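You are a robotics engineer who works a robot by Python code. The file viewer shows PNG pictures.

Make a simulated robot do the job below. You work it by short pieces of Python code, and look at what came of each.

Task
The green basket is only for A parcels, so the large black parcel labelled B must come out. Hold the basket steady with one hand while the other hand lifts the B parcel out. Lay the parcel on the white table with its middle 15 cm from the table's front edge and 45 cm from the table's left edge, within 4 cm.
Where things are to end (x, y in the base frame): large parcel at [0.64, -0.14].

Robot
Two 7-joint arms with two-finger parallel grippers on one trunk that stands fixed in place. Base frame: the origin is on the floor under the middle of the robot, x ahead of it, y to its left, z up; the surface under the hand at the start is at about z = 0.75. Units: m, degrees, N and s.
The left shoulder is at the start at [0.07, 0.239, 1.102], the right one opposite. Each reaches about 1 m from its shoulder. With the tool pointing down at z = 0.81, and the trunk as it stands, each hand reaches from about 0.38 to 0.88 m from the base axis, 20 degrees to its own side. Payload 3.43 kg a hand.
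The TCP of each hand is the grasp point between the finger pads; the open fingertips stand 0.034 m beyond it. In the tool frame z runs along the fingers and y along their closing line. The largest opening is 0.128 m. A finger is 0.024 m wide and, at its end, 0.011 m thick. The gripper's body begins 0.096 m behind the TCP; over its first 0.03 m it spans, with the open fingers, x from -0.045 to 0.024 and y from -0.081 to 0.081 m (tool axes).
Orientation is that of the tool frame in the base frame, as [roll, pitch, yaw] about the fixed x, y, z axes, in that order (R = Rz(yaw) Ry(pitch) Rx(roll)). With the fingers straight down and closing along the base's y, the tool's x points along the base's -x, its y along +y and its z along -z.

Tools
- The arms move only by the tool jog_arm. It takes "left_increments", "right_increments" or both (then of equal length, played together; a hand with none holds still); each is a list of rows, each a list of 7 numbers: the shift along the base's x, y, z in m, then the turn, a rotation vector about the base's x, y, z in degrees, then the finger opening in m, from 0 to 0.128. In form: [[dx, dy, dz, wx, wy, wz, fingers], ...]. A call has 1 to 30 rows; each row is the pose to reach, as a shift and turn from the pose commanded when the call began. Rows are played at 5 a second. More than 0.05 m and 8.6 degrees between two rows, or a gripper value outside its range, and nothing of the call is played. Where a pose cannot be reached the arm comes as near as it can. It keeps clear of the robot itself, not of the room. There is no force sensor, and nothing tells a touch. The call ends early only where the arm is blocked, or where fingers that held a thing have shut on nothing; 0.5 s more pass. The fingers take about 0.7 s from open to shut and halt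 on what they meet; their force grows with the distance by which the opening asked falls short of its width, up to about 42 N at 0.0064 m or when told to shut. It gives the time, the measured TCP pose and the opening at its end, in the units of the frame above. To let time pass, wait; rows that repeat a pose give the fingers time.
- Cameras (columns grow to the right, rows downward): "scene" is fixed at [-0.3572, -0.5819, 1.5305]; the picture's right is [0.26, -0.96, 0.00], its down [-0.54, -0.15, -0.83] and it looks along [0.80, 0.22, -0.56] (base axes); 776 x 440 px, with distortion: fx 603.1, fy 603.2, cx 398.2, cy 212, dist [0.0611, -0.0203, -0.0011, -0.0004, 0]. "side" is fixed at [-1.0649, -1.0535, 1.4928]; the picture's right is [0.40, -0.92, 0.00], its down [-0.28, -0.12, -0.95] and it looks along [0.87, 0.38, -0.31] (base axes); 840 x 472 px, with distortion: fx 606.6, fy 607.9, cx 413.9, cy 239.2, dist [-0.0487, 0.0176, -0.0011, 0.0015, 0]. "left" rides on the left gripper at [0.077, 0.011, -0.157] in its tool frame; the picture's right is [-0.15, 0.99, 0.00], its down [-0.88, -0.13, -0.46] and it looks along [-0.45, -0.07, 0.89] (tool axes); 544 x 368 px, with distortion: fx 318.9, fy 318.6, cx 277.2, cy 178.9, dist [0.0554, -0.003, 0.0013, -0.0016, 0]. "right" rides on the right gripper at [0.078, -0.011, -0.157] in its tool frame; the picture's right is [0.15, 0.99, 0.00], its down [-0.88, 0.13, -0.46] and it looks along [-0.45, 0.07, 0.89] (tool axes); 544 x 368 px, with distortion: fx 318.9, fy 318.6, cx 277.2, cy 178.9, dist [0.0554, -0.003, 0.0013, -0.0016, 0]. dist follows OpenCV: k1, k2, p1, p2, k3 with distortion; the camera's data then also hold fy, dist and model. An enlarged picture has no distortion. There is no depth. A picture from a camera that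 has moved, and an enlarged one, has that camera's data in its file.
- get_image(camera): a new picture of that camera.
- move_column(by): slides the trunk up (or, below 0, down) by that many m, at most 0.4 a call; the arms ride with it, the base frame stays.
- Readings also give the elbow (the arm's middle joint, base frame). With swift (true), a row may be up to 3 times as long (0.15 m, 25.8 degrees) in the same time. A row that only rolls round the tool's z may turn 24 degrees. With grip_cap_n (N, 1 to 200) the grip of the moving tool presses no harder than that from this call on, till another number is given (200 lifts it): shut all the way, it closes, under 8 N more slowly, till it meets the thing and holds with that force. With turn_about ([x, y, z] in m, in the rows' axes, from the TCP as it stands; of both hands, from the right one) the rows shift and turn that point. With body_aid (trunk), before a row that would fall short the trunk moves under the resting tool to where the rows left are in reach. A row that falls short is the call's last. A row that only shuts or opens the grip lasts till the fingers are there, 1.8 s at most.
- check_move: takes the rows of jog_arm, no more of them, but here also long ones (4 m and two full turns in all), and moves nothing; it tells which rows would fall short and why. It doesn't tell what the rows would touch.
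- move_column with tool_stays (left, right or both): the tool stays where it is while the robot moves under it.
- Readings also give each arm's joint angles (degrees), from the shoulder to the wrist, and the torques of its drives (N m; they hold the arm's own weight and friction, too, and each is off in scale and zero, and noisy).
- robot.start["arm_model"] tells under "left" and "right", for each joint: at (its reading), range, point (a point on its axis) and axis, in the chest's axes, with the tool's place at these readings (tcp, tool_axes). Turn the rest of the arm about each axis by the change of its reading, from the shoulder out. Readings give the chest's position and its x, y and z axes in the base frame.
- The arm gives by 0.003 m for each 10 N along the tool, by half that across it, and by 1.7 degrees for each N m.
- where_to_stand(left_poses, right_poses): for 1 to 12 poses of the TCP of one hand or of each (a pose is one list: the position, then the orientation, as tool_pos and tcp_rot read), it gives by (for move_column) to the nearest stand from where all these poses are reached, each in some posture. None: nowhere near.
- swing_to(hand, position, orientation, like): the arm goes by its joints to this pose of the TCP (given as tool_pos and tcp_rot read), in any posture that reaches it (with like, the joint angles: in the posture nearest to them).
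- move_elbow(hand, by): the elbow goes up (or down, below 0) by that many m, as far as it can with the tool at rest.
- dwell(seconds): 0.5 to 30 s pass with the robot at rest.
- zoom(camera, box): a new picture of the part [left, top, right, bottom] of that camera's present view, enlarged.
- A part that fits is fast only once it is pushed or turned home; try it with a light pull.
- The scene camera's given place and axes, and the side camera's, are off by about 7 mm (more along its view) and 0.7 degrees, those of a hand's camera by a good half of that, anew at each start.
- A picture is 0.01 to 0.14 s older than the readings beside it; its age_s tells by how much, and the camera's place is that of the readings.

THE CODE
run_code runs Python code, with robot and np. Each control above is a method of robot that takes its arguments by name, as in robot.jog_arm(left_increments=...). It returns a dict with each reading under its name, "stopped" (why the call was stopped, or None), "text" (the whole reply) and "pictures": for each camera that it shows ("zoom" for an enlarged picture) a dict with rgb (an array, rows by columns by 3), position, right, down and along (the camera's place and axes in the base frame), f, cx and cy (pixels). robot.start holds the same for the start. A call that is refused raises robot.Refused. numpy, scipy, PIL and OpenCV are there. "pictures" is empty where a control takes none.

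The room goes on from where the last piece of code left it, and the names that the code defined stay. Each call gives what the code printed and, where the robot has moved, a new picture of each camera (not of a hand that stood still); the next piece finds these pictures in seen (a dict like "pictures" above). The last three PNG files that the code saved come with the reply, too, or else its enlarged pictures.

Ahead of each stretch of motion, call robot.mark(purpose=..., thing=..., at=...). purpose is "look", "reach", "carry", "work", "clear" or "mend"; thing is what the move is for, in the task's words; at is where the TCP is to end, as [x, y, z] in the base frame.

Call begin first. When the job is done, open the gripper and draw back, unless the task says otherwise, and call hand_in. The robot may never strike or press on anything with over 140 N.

Request:
begin()

```text
The code runs in /workdir/runs/start0.
clock: 0.0
left_tool_pos: [0.5155, -0.0827, 1.1276]
left_tcp_rot: [180.0, -0.1, -179.9]
left_opening: 0.128
left_joint angles: [120.6, 5.3, -89.8, 86.5, -59.8, 94.6, -97.4]
left_joint torques: [24.84, -0.26, 4.51, -2.21, -0.29, 0.08, -0.49]
left_elbow: [0.4367, 0.2467, 1.3203]
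right_tool_pos: [0.2132, -0.6686, 1.0832]
right_tcp_rot: [179.9, -0.1, 179.9]
right_opening: 0.1281
right_joint angles: [117.2, 18.2, 68.5, 109.7, 61.9, 92.1, 46.7]
right_joint torques: [15.92, -6.99, -8.47, -4.87, -0.11, -0.07, 0.18]
right_elbow: [0.4165, -0.3997, 1.296]
trunk travel left (down, up): [-0.582, 0.358]
chest position: [0.0048, -0.0018, 1.1013]
chest axes: [[1.0, 0.0002, -0.0037], [-0.0002, 1.0, 0.0018], [0.0037, -0.0018, 1.0]]
at 0 s; pictures: scene, right, left, side
```

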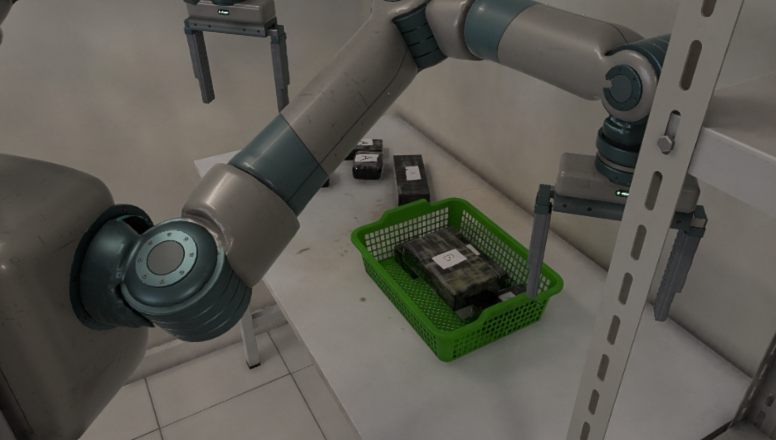

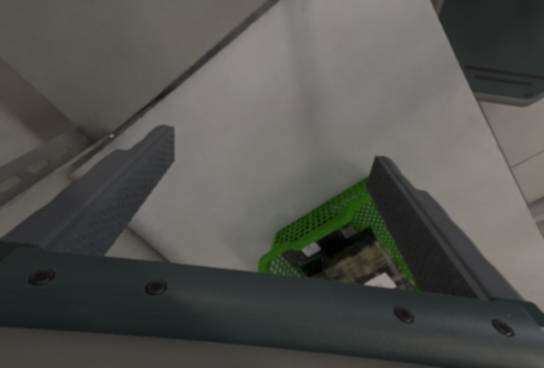

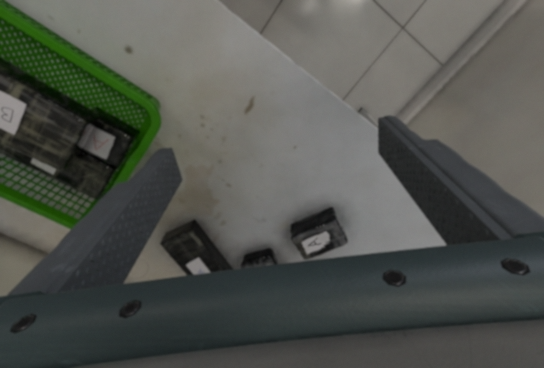

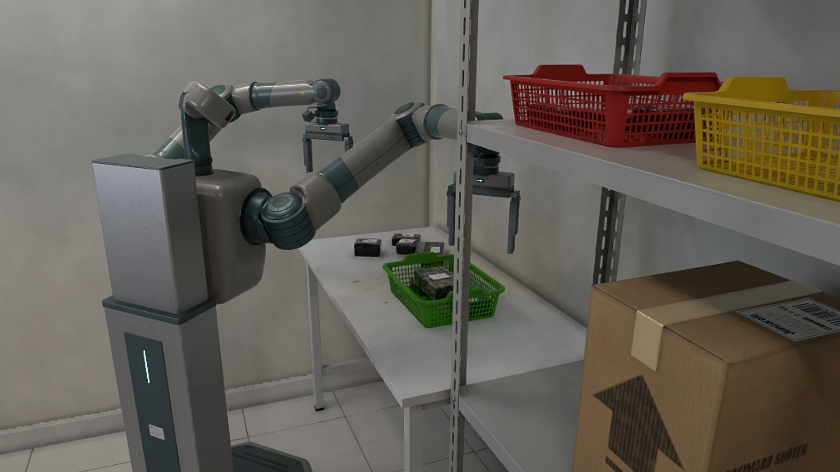

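```python
from PIL import Image
import json
print(robot.start.keys())
for k,v in robot.start['pictures'].items():
    print(k,{a:(b if a!='rgb' else b.shape) for a,b in v.items()})
print(robot.start['arm_model'])
z1=robot.zoom(camera='scene',box=[330,170,590,380])
z2=robot.zoom(camera='side',box=[340,215,520,335])
z3=robot.zoom(camera='left',box=[0,0,272,260])
for z in (z1,z2,z3):
    print({a:(b if a!='rgb' else b.shape) for a,b in z['pictures']['zoom'].items()})
```

```text
dict_keys(['stopped', 'text', 'clock', 'left_tool_pos', 'left_tcp_rot', 'left_opening', 'left_joint angles', 'left_joint torques', 'left_elbow', 'right_tool_pos', 'right_tcp_rot', 'right_opening', 'right_joint angles', 'right_joint torques', 'right_elbow', 'trunk travel left (down, up)', 'chest position', 'chest axes', 'pictures', 'arm_model'])
scene {'position': array([-0.3572, -0.5819,  1.5305]), 'right': array([ 0.2623, -0.965 ,  0.    ]), 'down': array([-0.5395, -0.1466, -0.8291]), 'along': array([ 0.8001,  0.2175, -0.5591]), 'f': 603.1, 'cx': 398.2, 'cy': 212.0, 'fy': 603.2, 'dist': array([ 0.0611, -0.0203, -0.0011, -0.0004,  0.    ]), 'model': 'radial', 'age_s': 0.031, 'rgb': (440, 776, 3)}
right {'position': array([ 0.1358, -0.6807,  1.2387]), 'right': array([-1.467e-01,  9.892e-01,  8.000e-04]), 'down': array([0.8805, 0.1302, 0.4557]), 'along': array([ 0.4507,  0.0676, -0.8901]), 'f': 318.9, 'cx': 277.2, 'cy': 178.9, 'fy': 318.6, 'dist': array([ 0.0554, -0.003 ,  0.0013, -0.0016,  0.    ]), 'model': 'radial', 'age_s': 0.024, 'rgb': (368, 544, 3)}
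left {'position': array([ 0.4385, -0.0721,  1.2815]), 'right': array([ 0.1468,  0.9892, -0.001 ]), 'down': array([ 0.8808, -0.1302,  0.4553]), 'along': array([ 0.4503, -0.0677, -0.8903]), 'f': 318.9, 'cx': 277.2, 'cy': 178.9, 'fy': 318.6, 'dist': array([ 0.0554, -0.003 ,  0.0013, -0.0016,  0.    ]), 'model': 'radial', 'age_s': 0.018, 'rgb': (368, 544, 3)}
side {'position': array([-1.0649, -1.0535,  1.4928]), 'right': array([ 0.401 , -0.9161,  0.    ]), 'down': array([-0.2816, -0.1233, -0.9516]), 'along': array([ 0.8717,  0.3816, -0.3074]), 'f': 606.6, 'cx': 413.9, 'cy': 239.2, 'fy': 607.9, 'dist': array([-0.0487,  0.0176, -0.0011,  0.0015,  0.    ]), 'model': 'radial', 'age_s': 0.044, 'rgb': (472, 840, 3)}
{'left': {'at': [120.65, 5.3, -89.77, 86.5, -59.82, 94.56, -97.4], 'range': [[-66.0, 170.0], [-23.0, 147.0], [-147.0, 147.0], [2.0, 144.0], [-164.0, 164.0], [-115.0, 115.0], [-172.0, 172.0]], 'point': [[0.0659, 0.1653, 0.0003], [0.0659, 0.2414, 0.0002], [0.1758, 0.2534, 0.0658], [0.4346, 0.2489, 0.2206], [0.4762, 0.1475, 0.2462], [0.5058, -0.0787, 0.2653], [0.5062, -0.0788, 0.2103]], 'axis': [[0.0, -1.0, 0.0018], [-0.513, 0.0016, 0.8584], [-0.8547, -0.0933, -0.5106], [0.5133, -0.0056, -0.8582], [-0.1293, 0.9881, -0.0837], [0.9915, 0.1303, 0.0064], [-0.0069, 0.0033, 1.0]], 'slides': [False, False, False, False, False, False, False], 'tcp': [0.5075, -0.0794, 0.0293], 'tool_axes': [[-1.0, -0.0014, -0.0069], [-0.0014, 1.0, -0.0033], [0.0069, -0.0033, -1.0]]}, 'right': {'at': [117.19, 18.21, 68.52, 109.65, 61.86, 92.12, 46.71], 'range': [[-66.0, 170.0], [-23.0, 147.0], [-147.0, 147.0], [2.0, 144.0], [-164.0, 164.0], [-115.0, 115.0], [-172.0, 172.0]], 'point': [[0.0659, -0.1613, 0.0009], [0.0659, -0.2374, 0.001], [0.1743, -0.2775, 0.0573], [0.4133, -0.3998, 0.1949], [0.3607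, -0.4974, 0.2141], [0.2038, -0.6639, 0.222], [0.2042, -0.664, 0.167]], 'axis': [[0.0, -1.0, 0.0018], [0.4602, -0.0016, -0.8878], [0.8434, -0.3117, 0.4377], [0.3266, -0.3495, -0.8782], [-0.6855, -0.7273, 0.0345], [0.7279, -0.6857, 0.0065], [0.0065, -0.0027, -1.0]], 'slides': [False, False, False, False, False, False, False], 'tcp': [0.2053, -0.6645, -0.014], 'tool_axes': [[-1.0, 0.0, -0.0065], [0.0, 1.0, -0.0027], [0.0065, -0.0027, -1.0]]}}
{'position': array([-0.3572, -0.5819,  1.5305]), 'right': array([ 0.2623, -0.965 ,  0.    ]), 'down': array([-0.5395, -0.1466, -0.8291]), 'along': array([ 0.8001,  0.2175, -0.5591]), 'f': 1275.8, 'cx': 258.3, 'cy': 88.6, 'age_s': 0.031, 'rgb': (443, 776, 3)}
{'position': array([-1.0649, -1.0535,  1.4928]), 'right': array([ 0.401 , -0.9161,  0.    ]), 'down': array([-0.2816, -0.1233, -0.9516]), 'along': array([ 0.8717,  0.3816, -0.3074]), 'f': 2397.7, 'cx': 356.2, 'cy': 95.4, 'age_s': 0.044, 'rgb': (475, 840, 3)}
{'position': array([ 0.4385, -0.0721,  1.2815]), 'right': array([ 0.1468,  0.9892, -0.001 ]), 'down': array([ 0.8808, -0.1302,  0.4553]), 'along': array([ 0.4503, -0.0677, -0.8903]), 'f': 460.1, 'cx': 392.9, 'cy': 254.5, 'age_s': 0.018, 'rgb': (371, 544, 3)}
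at 0 s; pictures: 002_zoom.png, 003_zoom.png, 004_zoom.png
```

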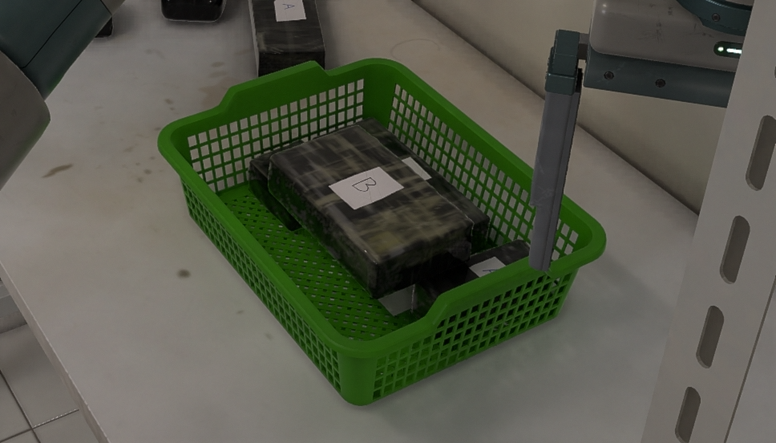

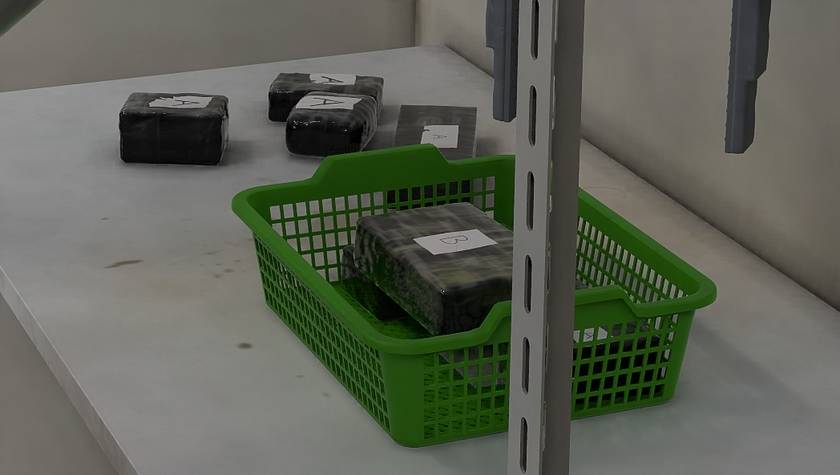

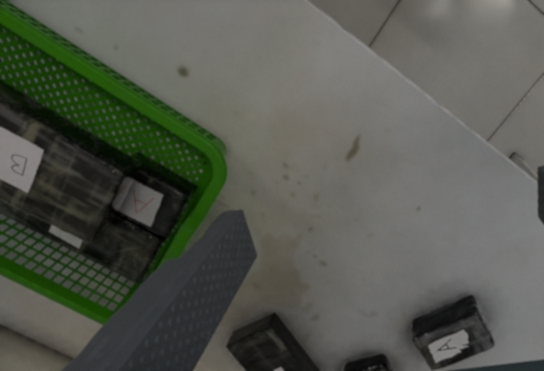

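```python
import cv2
from scipy.spatial.transform import Rotation as Rot
P0=robot.start['pictures']
def ray(c,u,v):
    if 'dist' in c and c.get('dist') is not None:
        K=np.array([[c['f'],0,c['cx']],[0,c.get('fy',c['f']),c['cy']],[0,0,1]])
        p=cv2.undistortPoints(np.array([[[u,v]]],float),K,np.array(c['dist'],float))[0,0]
    else:
        p=[(u-c['cx'])/c['f'],(v-c['cy'])/c['f']]
    d=p[0]*np.array(c['right'])+p[1]*np.array(c['down'])+np.array(c['along'])
    return np.array(c['position']),d/np.linalg.norm(d)
def onz(c,u,v,z):
    o,d=ray(c,u,v); return o+d*(z-o[2])/d[2]
def tri(*obs):
    A=np.zeros((3,3));b=np.zeros(3);rs=[]
    for c,u,v in obs:
        o,d=ray(c,u,v);M=np.eye(3)-np.outer(d,d);A+=M;b+=M@o;rs.append((o,M))
    p=np.linalg.solve(A,b)
    return p,[round(float(np.linalg.norm(M@(p-o))),4) for o,M in rs]
def proj(c,p):
    q=np.array(p,float)-c['position'];x=q@c['right']/(q@c['along']);y=q@c['down']/(q@c['along'])
    if 'dist' in c and c.get('dist') is not None:
        k1,k2,p1,p2,k3=c['dist'];r=x*x+y*y;s=1+k1*r+k2*r*r+k3*r**3
        x,y=x*s+2*p1*x*y+p2*(r+2*x*x),y*s+p1*(r+2*y*y)+2*p2*x*y
    return np.array([c['f']*x+c['cx'],c.get('fy',c['f'])*y+c['cy']])
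np.set_printoptions(precision=4,suppress=True)
def zm(cam,box,name=None,gamma=0.6,up=1):
    z=robot.zoom(camera=cam,box=box)['pictures']['zoom']
    if name:
        im=((z['rgb']/255.)**gamma*255).astype('uint8')
        if up!=1: im=cv2.resize(im,None,fx=up,fy=up,interpolation=cv2.INTER_CUBIC)
        Image.fromarray(im).save(name)
    return z
Z1=z1['pictures']['zoom'];Z2=z2['pictures']['zoom'];Z3=z3['pictures']['zoom']
Z4=zm('scene',[380,215,540,325],'a.png')
Z5=zm('right',[245,165,430,300],'b.png')
Z6=zm('left',[0,50,190,240],'c.png')
```

```text
at 0 s; pictures: a.png, b.png, c.png
```

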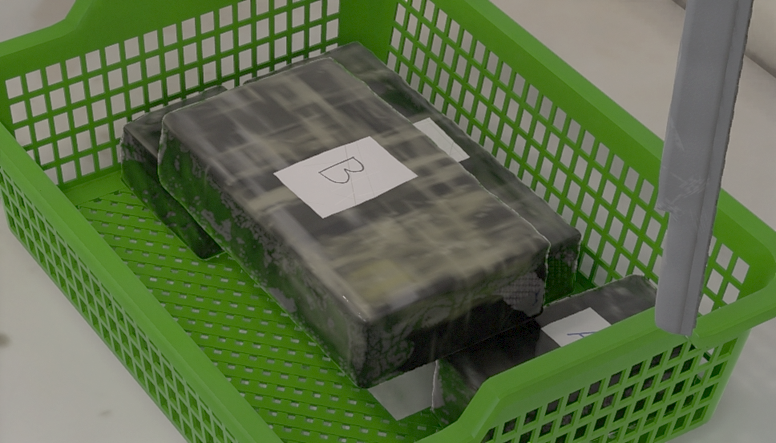

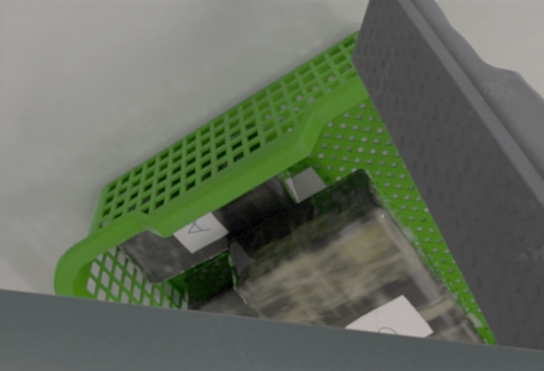

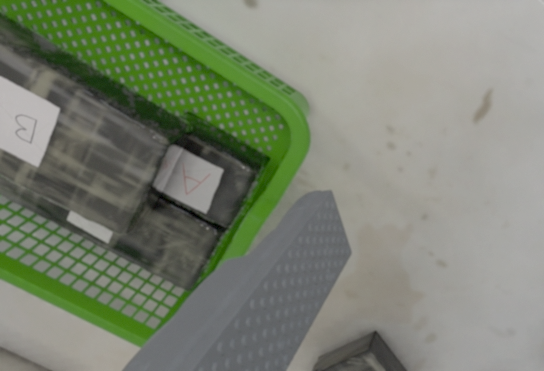

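```python
print('label L',tri((Z4,274,173),(Z2,413,239),(Z6,60,107),(Z5,432,332)))
print('label L',tri((Z6,60,107),(Z5,432,332)))
print('label T',tri((Z4,370,136),(Z2,476,229),(Z6,39,167)))
print('label B',tri((Z4,323,218),(Z2,434,254),(Z5,402,296)))
print('label R',tri((Z4,417,176),(Z2,497,243)))
print('par L',tri((Z4,165,113),(Z2,357,219),(Z6,172,140)))
print('par T',tri((Z4,328,56),(Z2,468,203),(Z6,122,236)))
print('par B',tri((Z4,366,320),(Z2,442,291),(Z5,378,212)))
print('par R',tri((Z4,549,243),(Z5,238,290)))
print('spot',tri((Z1,183,273),(Z2,245,346),(Z3,183,71)))
print('smear',tri((Z1,58,171),(Z2,123,264),(Z3,353,148)))
for z in (0.835,0.845):
  print(z,[onz(Z4,*p,z) for p in [(165,113),(328,56),(549,243),(366,320)]])
print('table edge left cam',[onz(P0['left'],*p,0.75) for p in [(220,0),(300,67),(378,126)]])
print('table edge right cam',[onz(P0['right'],*p,0.75) for p in [(432,0),(480,108),(540,235)]])
print('table scene',[onz(P0['scene'],*p,0.75) for p in [(195,161),(266,284),(360,438),(395,113),(600,265)]])
print('table side',[onz(P0['side'],*p,0.75) for p in [(297,243),(402,400),(435,226),(586,328)]])
```

```text
label L (array([ 0.5016, -0.4185,  0.8387]), [0.0066, 0.0065, 0.0045, 0.0087])
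label L (array([ 0.5023, -0.4245,  0.841 ]), [0.0038, 0.0038])
label T (array([ 0.5367, -0.453 ,  0.8399]), [0.004, 0.0056, 0.005])
label B (array([ 0.4968, -0.4372,  0.8234]), [0.0011, 0.0038, 0.0041])
label R (array([ 0.5287, -0.4732,  0.8291]), [0.001, 0.001])
par L (array([ 0.5346, -0.3544,  0.8334]), [0.0047, 0.0053, 0.003])
par T (array([ 0.6005, -0.4212,  0.8351]), [0.005, 0.0061, 0.0053])
par B (array([ 0.4367, -0.4686,  0.8212]), [0.0014, 0.0048, 0.005])
par R (array([ 0.5197, -0.5383,  0.8103]), [0.0009, 0.0009])
spot (array([ 0.4523, -0.2972,  0.7497]), [0.0062, 0.0057, 0.0064])
smear (array([ 0.5606, -0.1316,  0.7503]), [0.0066, 0.0055, 0.0067])
0.835 [array([ 0.5385, -0.3508,  0.835 ]), array([ 0.6046, -0.4163,  0.835 ]), array([ 0.4906, -0.5393,  0.835 ]), array([ 0.4193, -0.4706,  0.835 ])]
0.845 [array([ 0.5257, -0.3541,  0.845 ]), array([ 0.5908, -0.4187,  0.845 ]), array([ 0.4784, -0.5399,  0.845 ]), array([ 0.4082, -0.4722,  0.845 ])]
table edge left cam [array([ 0.4096, -0.1511,  0.75  ]), array([ 0.516 , -0.0476,  0.75  ]), array([0.6316, 0.0737, 0.75  ])]
table edge right cam [array([ 0.0922, -0.4811,  0.75  ]), array([ 0.2182, -0.3566,  0.75  ]), array([ 0.4263, -0.1515,  0.75  ])]
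table scene [array([0.8505, 0.2988, 0.75  ]), array([ 0.448 , -0.0944,  0.75  ]), array([ 0.1672, -0.3808,  0.75  ]), array([ 1.2783, -0.1272,  0.75  ]), array([ 0.681 , -0.7255,  0.75  ])]
table side [array([0.8133, 0.2687, 0.75  ]), array([-0.0188, -0.5669,  0.75  ]), array([ 1.2452, -0.1406,  0.75  ]), array([ 0.5043, -0.883 ,  0.75  ])]
at 0 s; pictures: none, as the robot has not moved
```

```python
def fingerpts(pos,rot,op):
    R=Rot.from_euler('xyz',rot,degrees=True).as_matrix()
    out=[]
    for s in (-1,1):
        for y in (op/2,op/2+0.011):
            for x in (-0.012,0.012):
                out.append(np.array(pos)+R@np.array([x,s*y,0.034]))
    return out
S=robot.start
FP=fingerpts(S['left_tool_pos'],S['left_tcp_rot'],0.128)+fingerpts(S['right_tool_pos'],S['right_tcp_rot'],0.128)
def show(z,name,pts=(),lines=(),gamma=0.6,up=1):
    im=((z['rgb']/255.)**gamma*255).astype('uint8').copy()
    if up!=1: im=cv2.resize(im,None,fx=up,fy=up,interpolation=cv2.INTER_CUBIC)
    f=lambda p: tuple(int(round(a)) for a in (proj(z,p)+0.5)*up-0.5)
    for p in pts: cv2.circle(im,f(p),2,(255,0,0),-1)
    for L in lines:
        for a,b in zip(L[:-1],L[1:]):
            a=np.array(a);b=np.array(b)
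            for t in np.arange(0,1,0.1):
                cv2.line(im,f(a+(b-a)*t),f(a+(b-a)*(t+0.1)),(255,0,255),1,cv2.LINE_AA)
    if name: Image.fromarray(im).save(name)
    return im
ZA=zm('scene',[180,50,310,124]);ZB=zm('scene',[510,240,700,340]);ZC=zm('side',[280,120,540,270])
show(ZA,'a.png',FP);show(ZB,'b.png',FP);_=show(ZC,'c.png',FP)
```

```text
at 0 s; pictures: a.png, b.png, c.png
```

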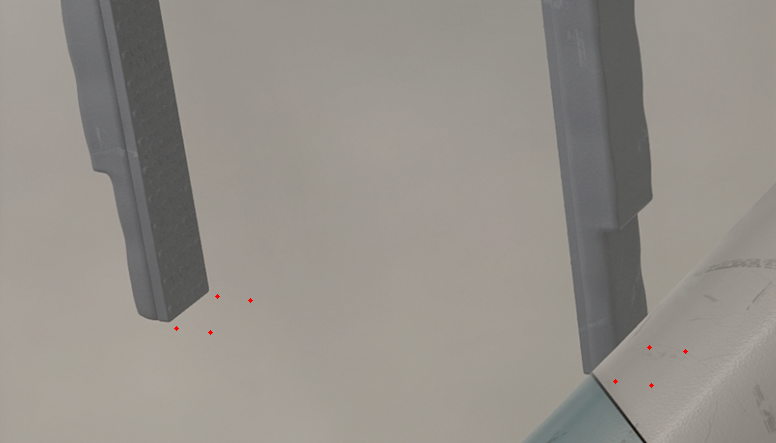

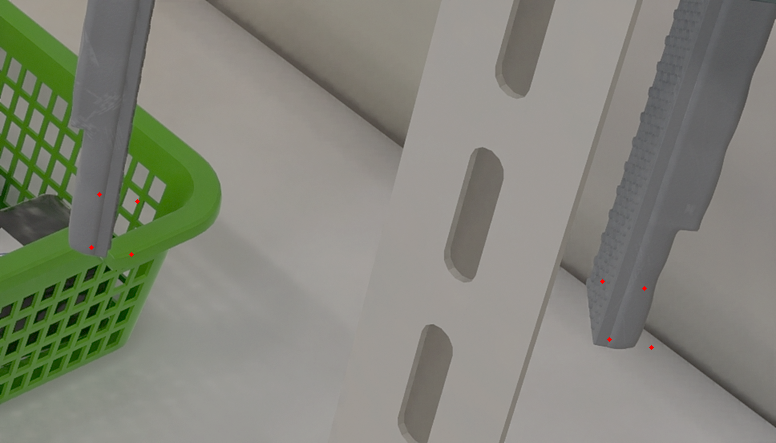

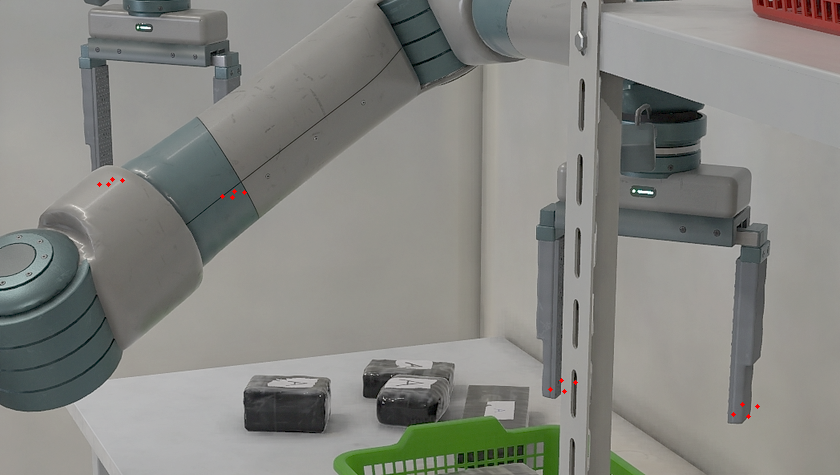

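```python
ZD=zm('left',[140,80,420,220]);ZE=zm('right',[140,80,420,220])
show(ZD,'a.png',FP[:8],up=2);_=show(ZE,'b.png',FP[8:],up=2)
for z,F in ((ZD,FP[:8]),(ZE,FP[8:])):
    for i in (0,1,4,5): print(i,F[i],proj(z,F[i])*2+.5)
```

```text
0 [ 0.5276 -0.1467  1.0936] [175.9546 499.7433]
1 [ 0.5036 -0.1467  1.0936] [134.649  369.4644]
4 [ 0.5273 -0.0187  1.0936] [938.5537 396.7694]
5 [ 0.5033 -0.0187  1.0936] [938.2427 254.7794]
0 [ 0.225  -0.7326  1.0491] [139.3416 395.5534]
1 [ 0.201  -0.7325  1.0491] [140.3331 254.8528]
4 [ 0.2253 -0.6046  1.0493] [895.32   498.3159]
5 [ 0.2013 -0.6045  1.0493] [936.6392 369.0262]
at 0 s; pictures: a.png, b.png
```

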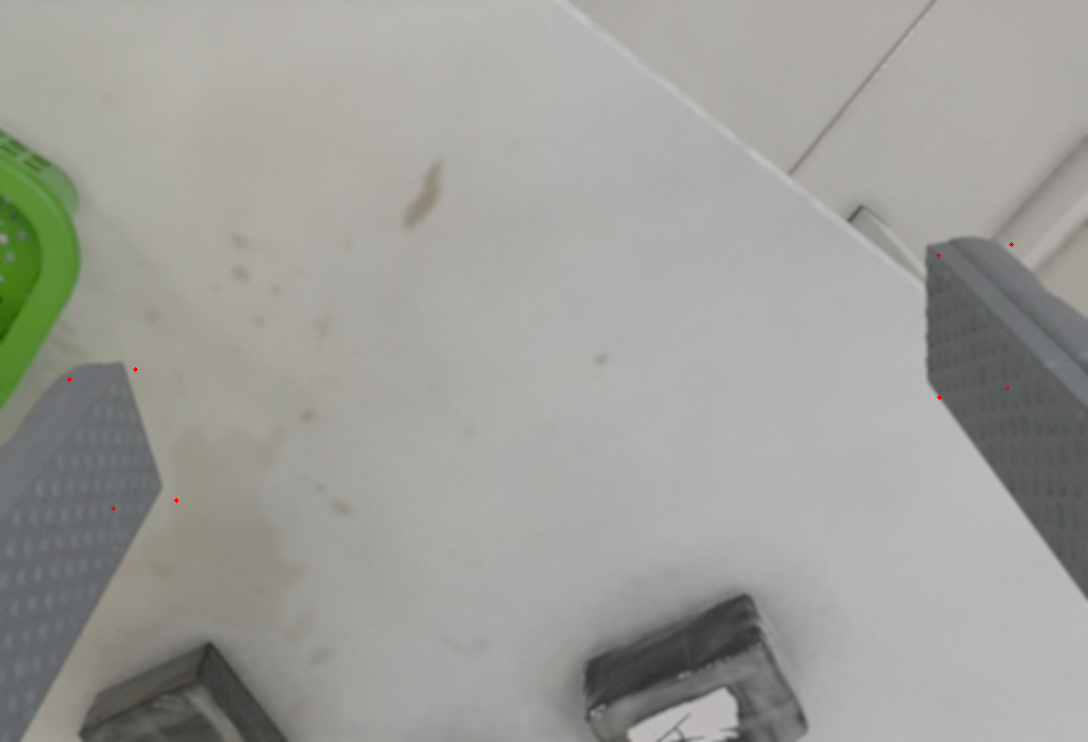

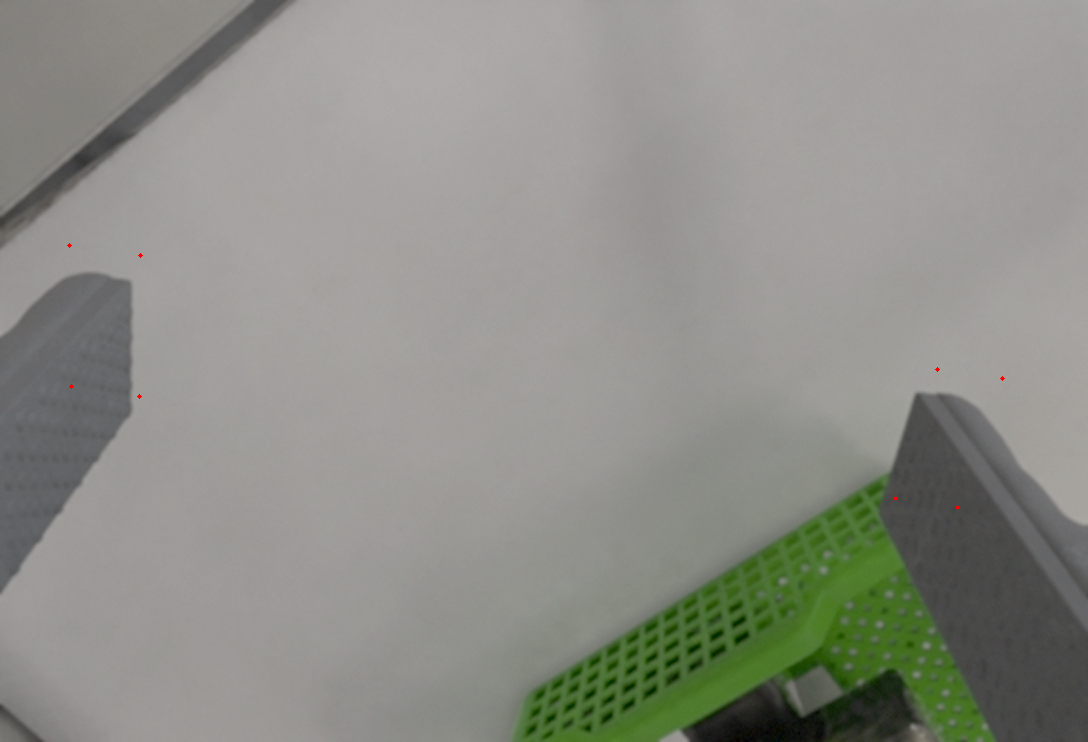

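```python
from scipy.optimize import least_squares
CAMS=['scene','side','left','right']
for z,n in ((Z1,'scene'),(Z2,'side'),(Z3,'left'),(Z4,'scene'),(Z5,'right'),(Z6,'left'),(ZA,'scene'),(ZB,'scene'),(ZC,'side'),(ZD,'left'),(ZE,'right')): z['cam']=n
for n in CAMS: P0[n]['cam']=n
def corr(c,e):
    M=np.array([c['right'],c['down'],c['along']]).T
    M2=M@Rot.from_rotvec(e[3:]).as_matrix()
    d=dict(c);d['position']=np.array(c['position'])+M@e[:3];d['right'],d['down'],d['along']=M2.T
    return d
h=lambda u,v:((u-.5)/2,(v-.5)/2)
known=[(ZA,169,322,FP[5]),(ZA,209,291,FP[4]),(ZA,585,373,FP[1]),(ZB,108,259,FP[13]),(ZB,594,344,FP[9]),(ZB,586,286,FP[8]),
(ZC,728,421,FP[9]),(ZC,558,398,FP[13]),
(ZD,*h(162,487),FP[0]),(ZD,*h(123,362),FP[1]),(ZD,*h(928,381),FP[4]),(ZD,*h(927,245),FP[5]),
(ZE,*h(131,413),FP[8]),(ZE,*h(131,281),FP[9]),(ZE,*h(880,517),FP[12]),(ZE,*h(917,392),FP[13])]
ties={'lL':[(Z4,274,173),(Z2,413,239),(Z6,60,107),(Z5,432,332)],
'lT':[(Z4,370,136),(Z2,476,229),(Z6,39,167)],
'lB':[(Z4,323,218),(Z2,434,254),(Z5,402,296)],
'lR':[(Z4,417,176),(Z2,497,243)],
'spot':[(Z1,183,273),(Z2,245,346),(Z3,183,71)],
'smear':[(Z1,58,171),(Z2,123,264),(Z3,353,148)],
'A2':[(Z4,590,307),(Z5,192,253)],
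'A2b':[(Z4,541,328),(Z5,228,232)],
'A3':[(Z4,430,118),(Z6,108,243)],
'A3b':[(Z4,470,156),(Z6,67,221)],
}
def fit():
    names=list(ties)
    x0=np.r_[np.zeros(24),np.concatenate([tri(*ties[n])[0] for n in names])]
    def res(x):
        E={n:x[6*i:6*i+6] for i,n in enumerate(CAMS)};r=[]
        for n in CAMS:
            s=1 if n in('scene','side') else 0.6
            r+=list(E[n][:3]/(np.array([.005,.005,.008])*s))+list(E[n][3:]/(np.radians(0.5)*s))
        def rr(c,u,v,p,sig):
            cc=corr(c,E[c['cam']]);dist=(p-cc['position'])@cc['along']
            return list((proj(cc,p)-[u,v])*dist/c['f']/sig)
        for c,u,v,p in known: r+=rr(c,u,v,p,0.001)
        for i,n in enumerate(names):
            for c,u,v in ties[n]: r+=rr(c,u,v,x[24+3*i:27+3*i],0.0008)
        return np.array(r)
    s=least_squares(res,x0,x_scale=0.01)
    E={n:s.x[6*i:6*i+6] for i,n in enumerate(CAMS)}
    print('cost',s.cost,len(s.fun),np.abs(s.fun).max())
    for n in CAMS: print(n,E[n][:3],np.degrees(E[n][3:]))
    T={n:s.x[24+3*i:27+3*i] for i,n in enumerate(names)}
    for n in T: print(n,T[n])
    return E,T
E,T=fit()
C=lambda c:corr(c,E[c['cam']])
def tr(*obs): return tri(*[(C(c),u,v) for c,u,v in obs])
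print('par L',tr((Z4,165,113),(Z2,357,219),(Z6,172,140)))
print('par T',tr((Z4,328,56),(Z2,468,203),(Z6,122,236)))
print('par B',tr((Z4,366,320),(Z2,442,291),(Z5,378,212)))
print('par R',tr((Z4,549,243),(Z5,238,290)))
print('par Bbot',tr((Z4,362,388),(Z5,362,170)))
print('handle far L',tr((Z1,232,87),(Z2,326,157)))
print('handle far R',tr((Z1,314,61),(Z2,432,144)))
print('handle near L',tr((Z1,446,293),(Z2,498,303),(Z5,305,158)))
```

```text
cost 7.704993919471091 108 1.448175034112549
scene [ 0.0031 -0.0003  0.0078] [-0.0424  0.3069 -0.1167]
side [-0.002  -0.0003  0.0034] [0.2085 0.2691 0.0264]
left [0.0015 0.0014 0.0003] [-0.1169  0.0894 -0.0138]
right [ 0.0012 -0.0028 -0.0026] [ 0.1275  0.2616 -0.0839]
lL [ 0.5026 -0.4208  0.8404]
lT [ 0.5416 -0.4573  0.8405]
lB [ 0.4753 -0.4489  0.8426]
lR [ 0.5151 -0.4838  0.8428]
spot [ 0.4573 -0.3012  0.7509]
smear [ 0.5658 -0.136   0.7518]
A2 [ 0.496  -0.5682  0.8008]
A2b [ 0.4765 -0.5489  0.8004]
A3 [ 0.6265 -0.4751  0.7925]
A3b [ 0.6011 -0.4993  0.793 ]
par L (array([ 0.5396, -0.3586,  0.834 ]), [0.002, 0.0006, 0.0026])
par T (array([ 0.6059, -0.4257,  0.8354]), [0.0005, 0.0004, 0.0002])
par B (array([ 0.4192, -0.4784,  0.8388]), [0.0007, 0.0013, 0.001])
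par R (array([ 0.4837, -0.5471,  0.8436]), [0.0004, 0.0004])
par Bbot (array([ 0.4174, -0.4794,  0.8013]), [0.0003, 0.0003])
handle far L (array([ 0.6021, -0.3052,  0.8583]), [0.0003, 0.0003])
handle far R (array([ 0.6704, -0.3691,  0.8562]), [0.0005, 0.0005])
handle near L (array([ 0.3782, -0.5364,  0.8563]), [0.0021, 0.0021, 0.0006])
at 0 s; pictures: none, as the robot has not moved
```

```python
U=np.array([1,1,0])/2**.5;V=np.array([1,-1,0])/2**.5
def uvz(p): return np.array([p@U,p@V,p[2]])
def xyz(u,v,z): return u*U+v*V+np.array([0,0,z])
def ortho(c,z,u0,u1,v0,v1,s=2000,grid=0.02):
    # picture right = -u, picture down = -v
    us=u1-np.arange(int((u1-u0)*s))/s;vs=v1-np.arange(int((v1-v0)*s))/s
    uu,vv=np.meshgrid(us,vs);P=uu[...,None]*U+vv[...,None]*V+np.array([0,0,z])
    m=proj(c,P.reshape(-1,3)).astype('float32')
    im=cv2.remap(((c['rgb']/255.)**0.6*255).astype('uint8'),m[0].reshape(uu.shape),m[1].reshape(uu.shape),cv2.INTER_CUBIC)
    o=im.copy()
    for u in np.arange(np.ceil(u0/grid)*grid,u1,grid):
        x=int(round((u1-u)*s));cv2.line(o,(x,0),(x,im.shape[0]),(255,255,0),1)
    for v in np.arange(np.ceil(v0/grid)*grid,v1,grid):
        y=int(round((v1-v)*s));cv2.line(o,(0,y),(im.shape[1],y),(255,255,0),1)
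    im=cv2.addWeighted(im,.75,o,.25,0)
    for u in np.arange(np.ceil(u0/grid)*grid,u1,grid):
        cv2.putText(im,'%d'%round(u*100),(int((u1-u)*s)-8,12),0,.4,(255,0,0),1)
    for v in np.arange(np.ceil(v0/grid)*grid,v1,grid):
        cv2.putText(im,'%d'%round(v*100),(0,int((v1-v)*s)+4),0,.4,(255,0,0),1)
    return im
Image.fromarray(ortho(C(Z1),0.841,-0.2,0.28,0.5,0.86)).save('a.png')
Image.fromarray(ortho(C(P0['left']),0.841,-0.2,0.28,0.5,0.86)).save('b.png')
Image.fromarray(ortho(C(Z5),0.841,-0.2,0.28,0.5,0.86)).save('c.png')
print(uvz(np.array([0.64,-0.14,0.75])))
```

```text
[0.3536 0.5515 0.75  ]
at 0 s; pictures: a.png, b.png, c.png
```

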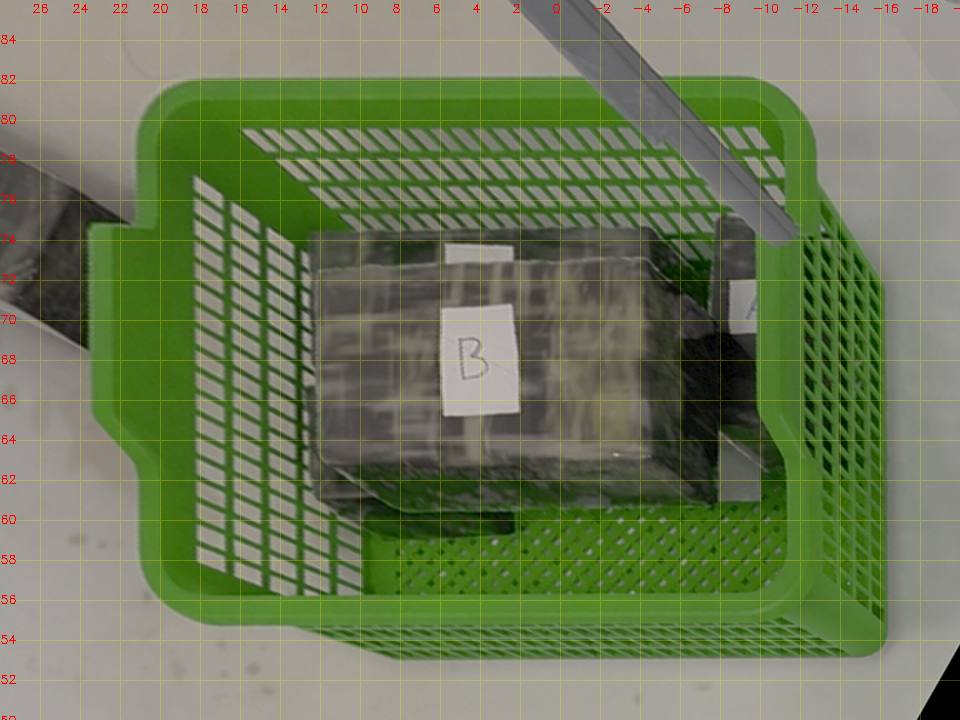

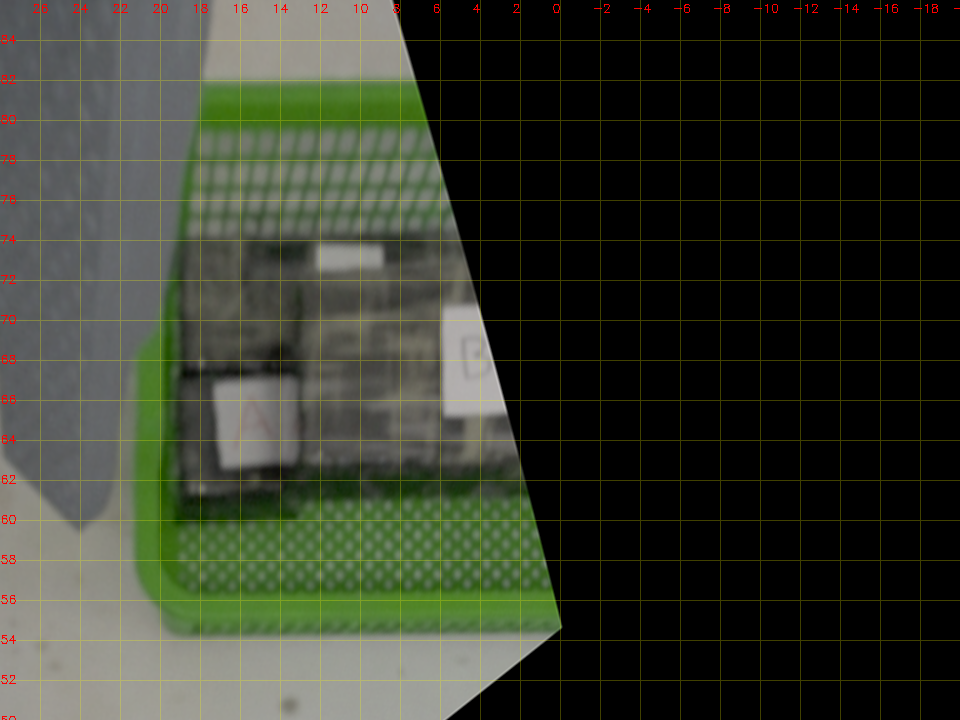

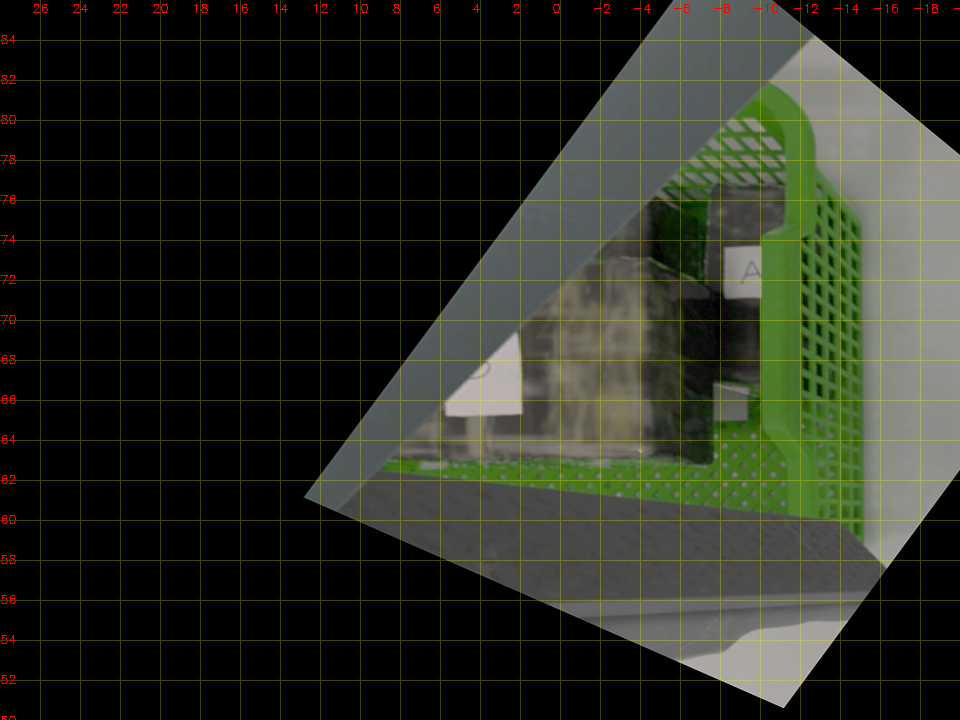

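```python
Image.fromarray(ortho(C(P0['left']),0.751,0.0,0.85,0.35,0.95,s=1100,grid=0.05)).save('a.png')
Image.fromarray(ortho(C(P0['scene']),0.751,-0.3,0.9,0.3,1.05,s=850,grid=0.05)).save('b.png')
print('post bolt',tr((P0['scene'],665,143),(P0['side'],460,132)))
R0=Rot.from_euler('xyz',[180,0,180],degrees=True)
def Rz(a): return Rot.from_rotvec([0,0,np.radians(a)])
def Ru(a): return Rot.from_rotvec(U*np.radians(a))
RR=Rz(45)*R0
RL=Ru(-40)*Rz(-45)*R0
print('left tool axes in uvz',[uvz(a) for a in RL.as_matrix().T])
pose=lambda p,R:list(map(float,p))+list(map(float,R.as_euler('xyz',degrees=True)))
print('left at parcel',robot.where_to_stand(left_poses=[pose(xyz(.041,.681,.836),RR)])['text'])
print('right',robot.where_to_stand(right_poses=[pose(xyz(.041,.681,.836),RR),pose(xyz(.3,.681,.95),RR),pose([.64,-.14,.79],RR)])['text'])
print('left rim',robot.where_to_stand(left_poses=[pose(xyz(.205,.594,.848),RL)])['text'])
cur={'left':(np.array(S['left_tool_pos']),Rot.from_euler('xyz',S['left_tcp_rot'],degrees=True)),'right':(np.array(S['right_tool_pos']),Rot.from_euler('xyz',S['right_tcp_rot'],degrees=True))}
def row(hand,p,R,o):
    p0,Rc=cur[hand]
    return [float(a) for a in list(np.array(p)-p0)+list(np.degrees((R*Rc.inv()).as_rotvec()))+[o]]
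r=robot.check_move(right_increments=[row('right',p,RR,.128) for p in [xyz(.041,.681,.95),xyz(.041,.681,.836),xyz(.041,.681,.95),xyz(.3,.685,.95)]],
 left_increments=[row('left',p,RL,.05) for p in [xyz(.205,.55,.91)]+[xyz(.205,.594,.848)]*3])
print(r)
```

```text
post bolt (array([ 0.0567, -0.6638,  1.3329]), [0.0, 0.0])
left tool axes in uvz [array([ 0.    , -0.766 , -0.6428]), array([1., 0., 0.]), array([ 0.    ,  0.6428, -0.766 ])]
left at parcel by: None
right by: 0.0
left rim by: 0.0
{'stopped': None, 'text': 'left hand would fall short: row 1 (row 1: the arm would meet the other arm; short by 0.115 m and 25.0 degrees; another posture of the arm reaches the last pose; with body_aid the robot looks for a place from which the rows are in reach)', 'left hand would fall short': 'row 1 (row 1: the arm would meet the other arm; short by 0.115 m and 25.0 degrees; another posture of the arm reaches the last pose; with body_aid the robot looks for a place from which the rows are in reach)', 'pictures': {}}
at 0 s; pictures: scene, side, a.png, b.png
```

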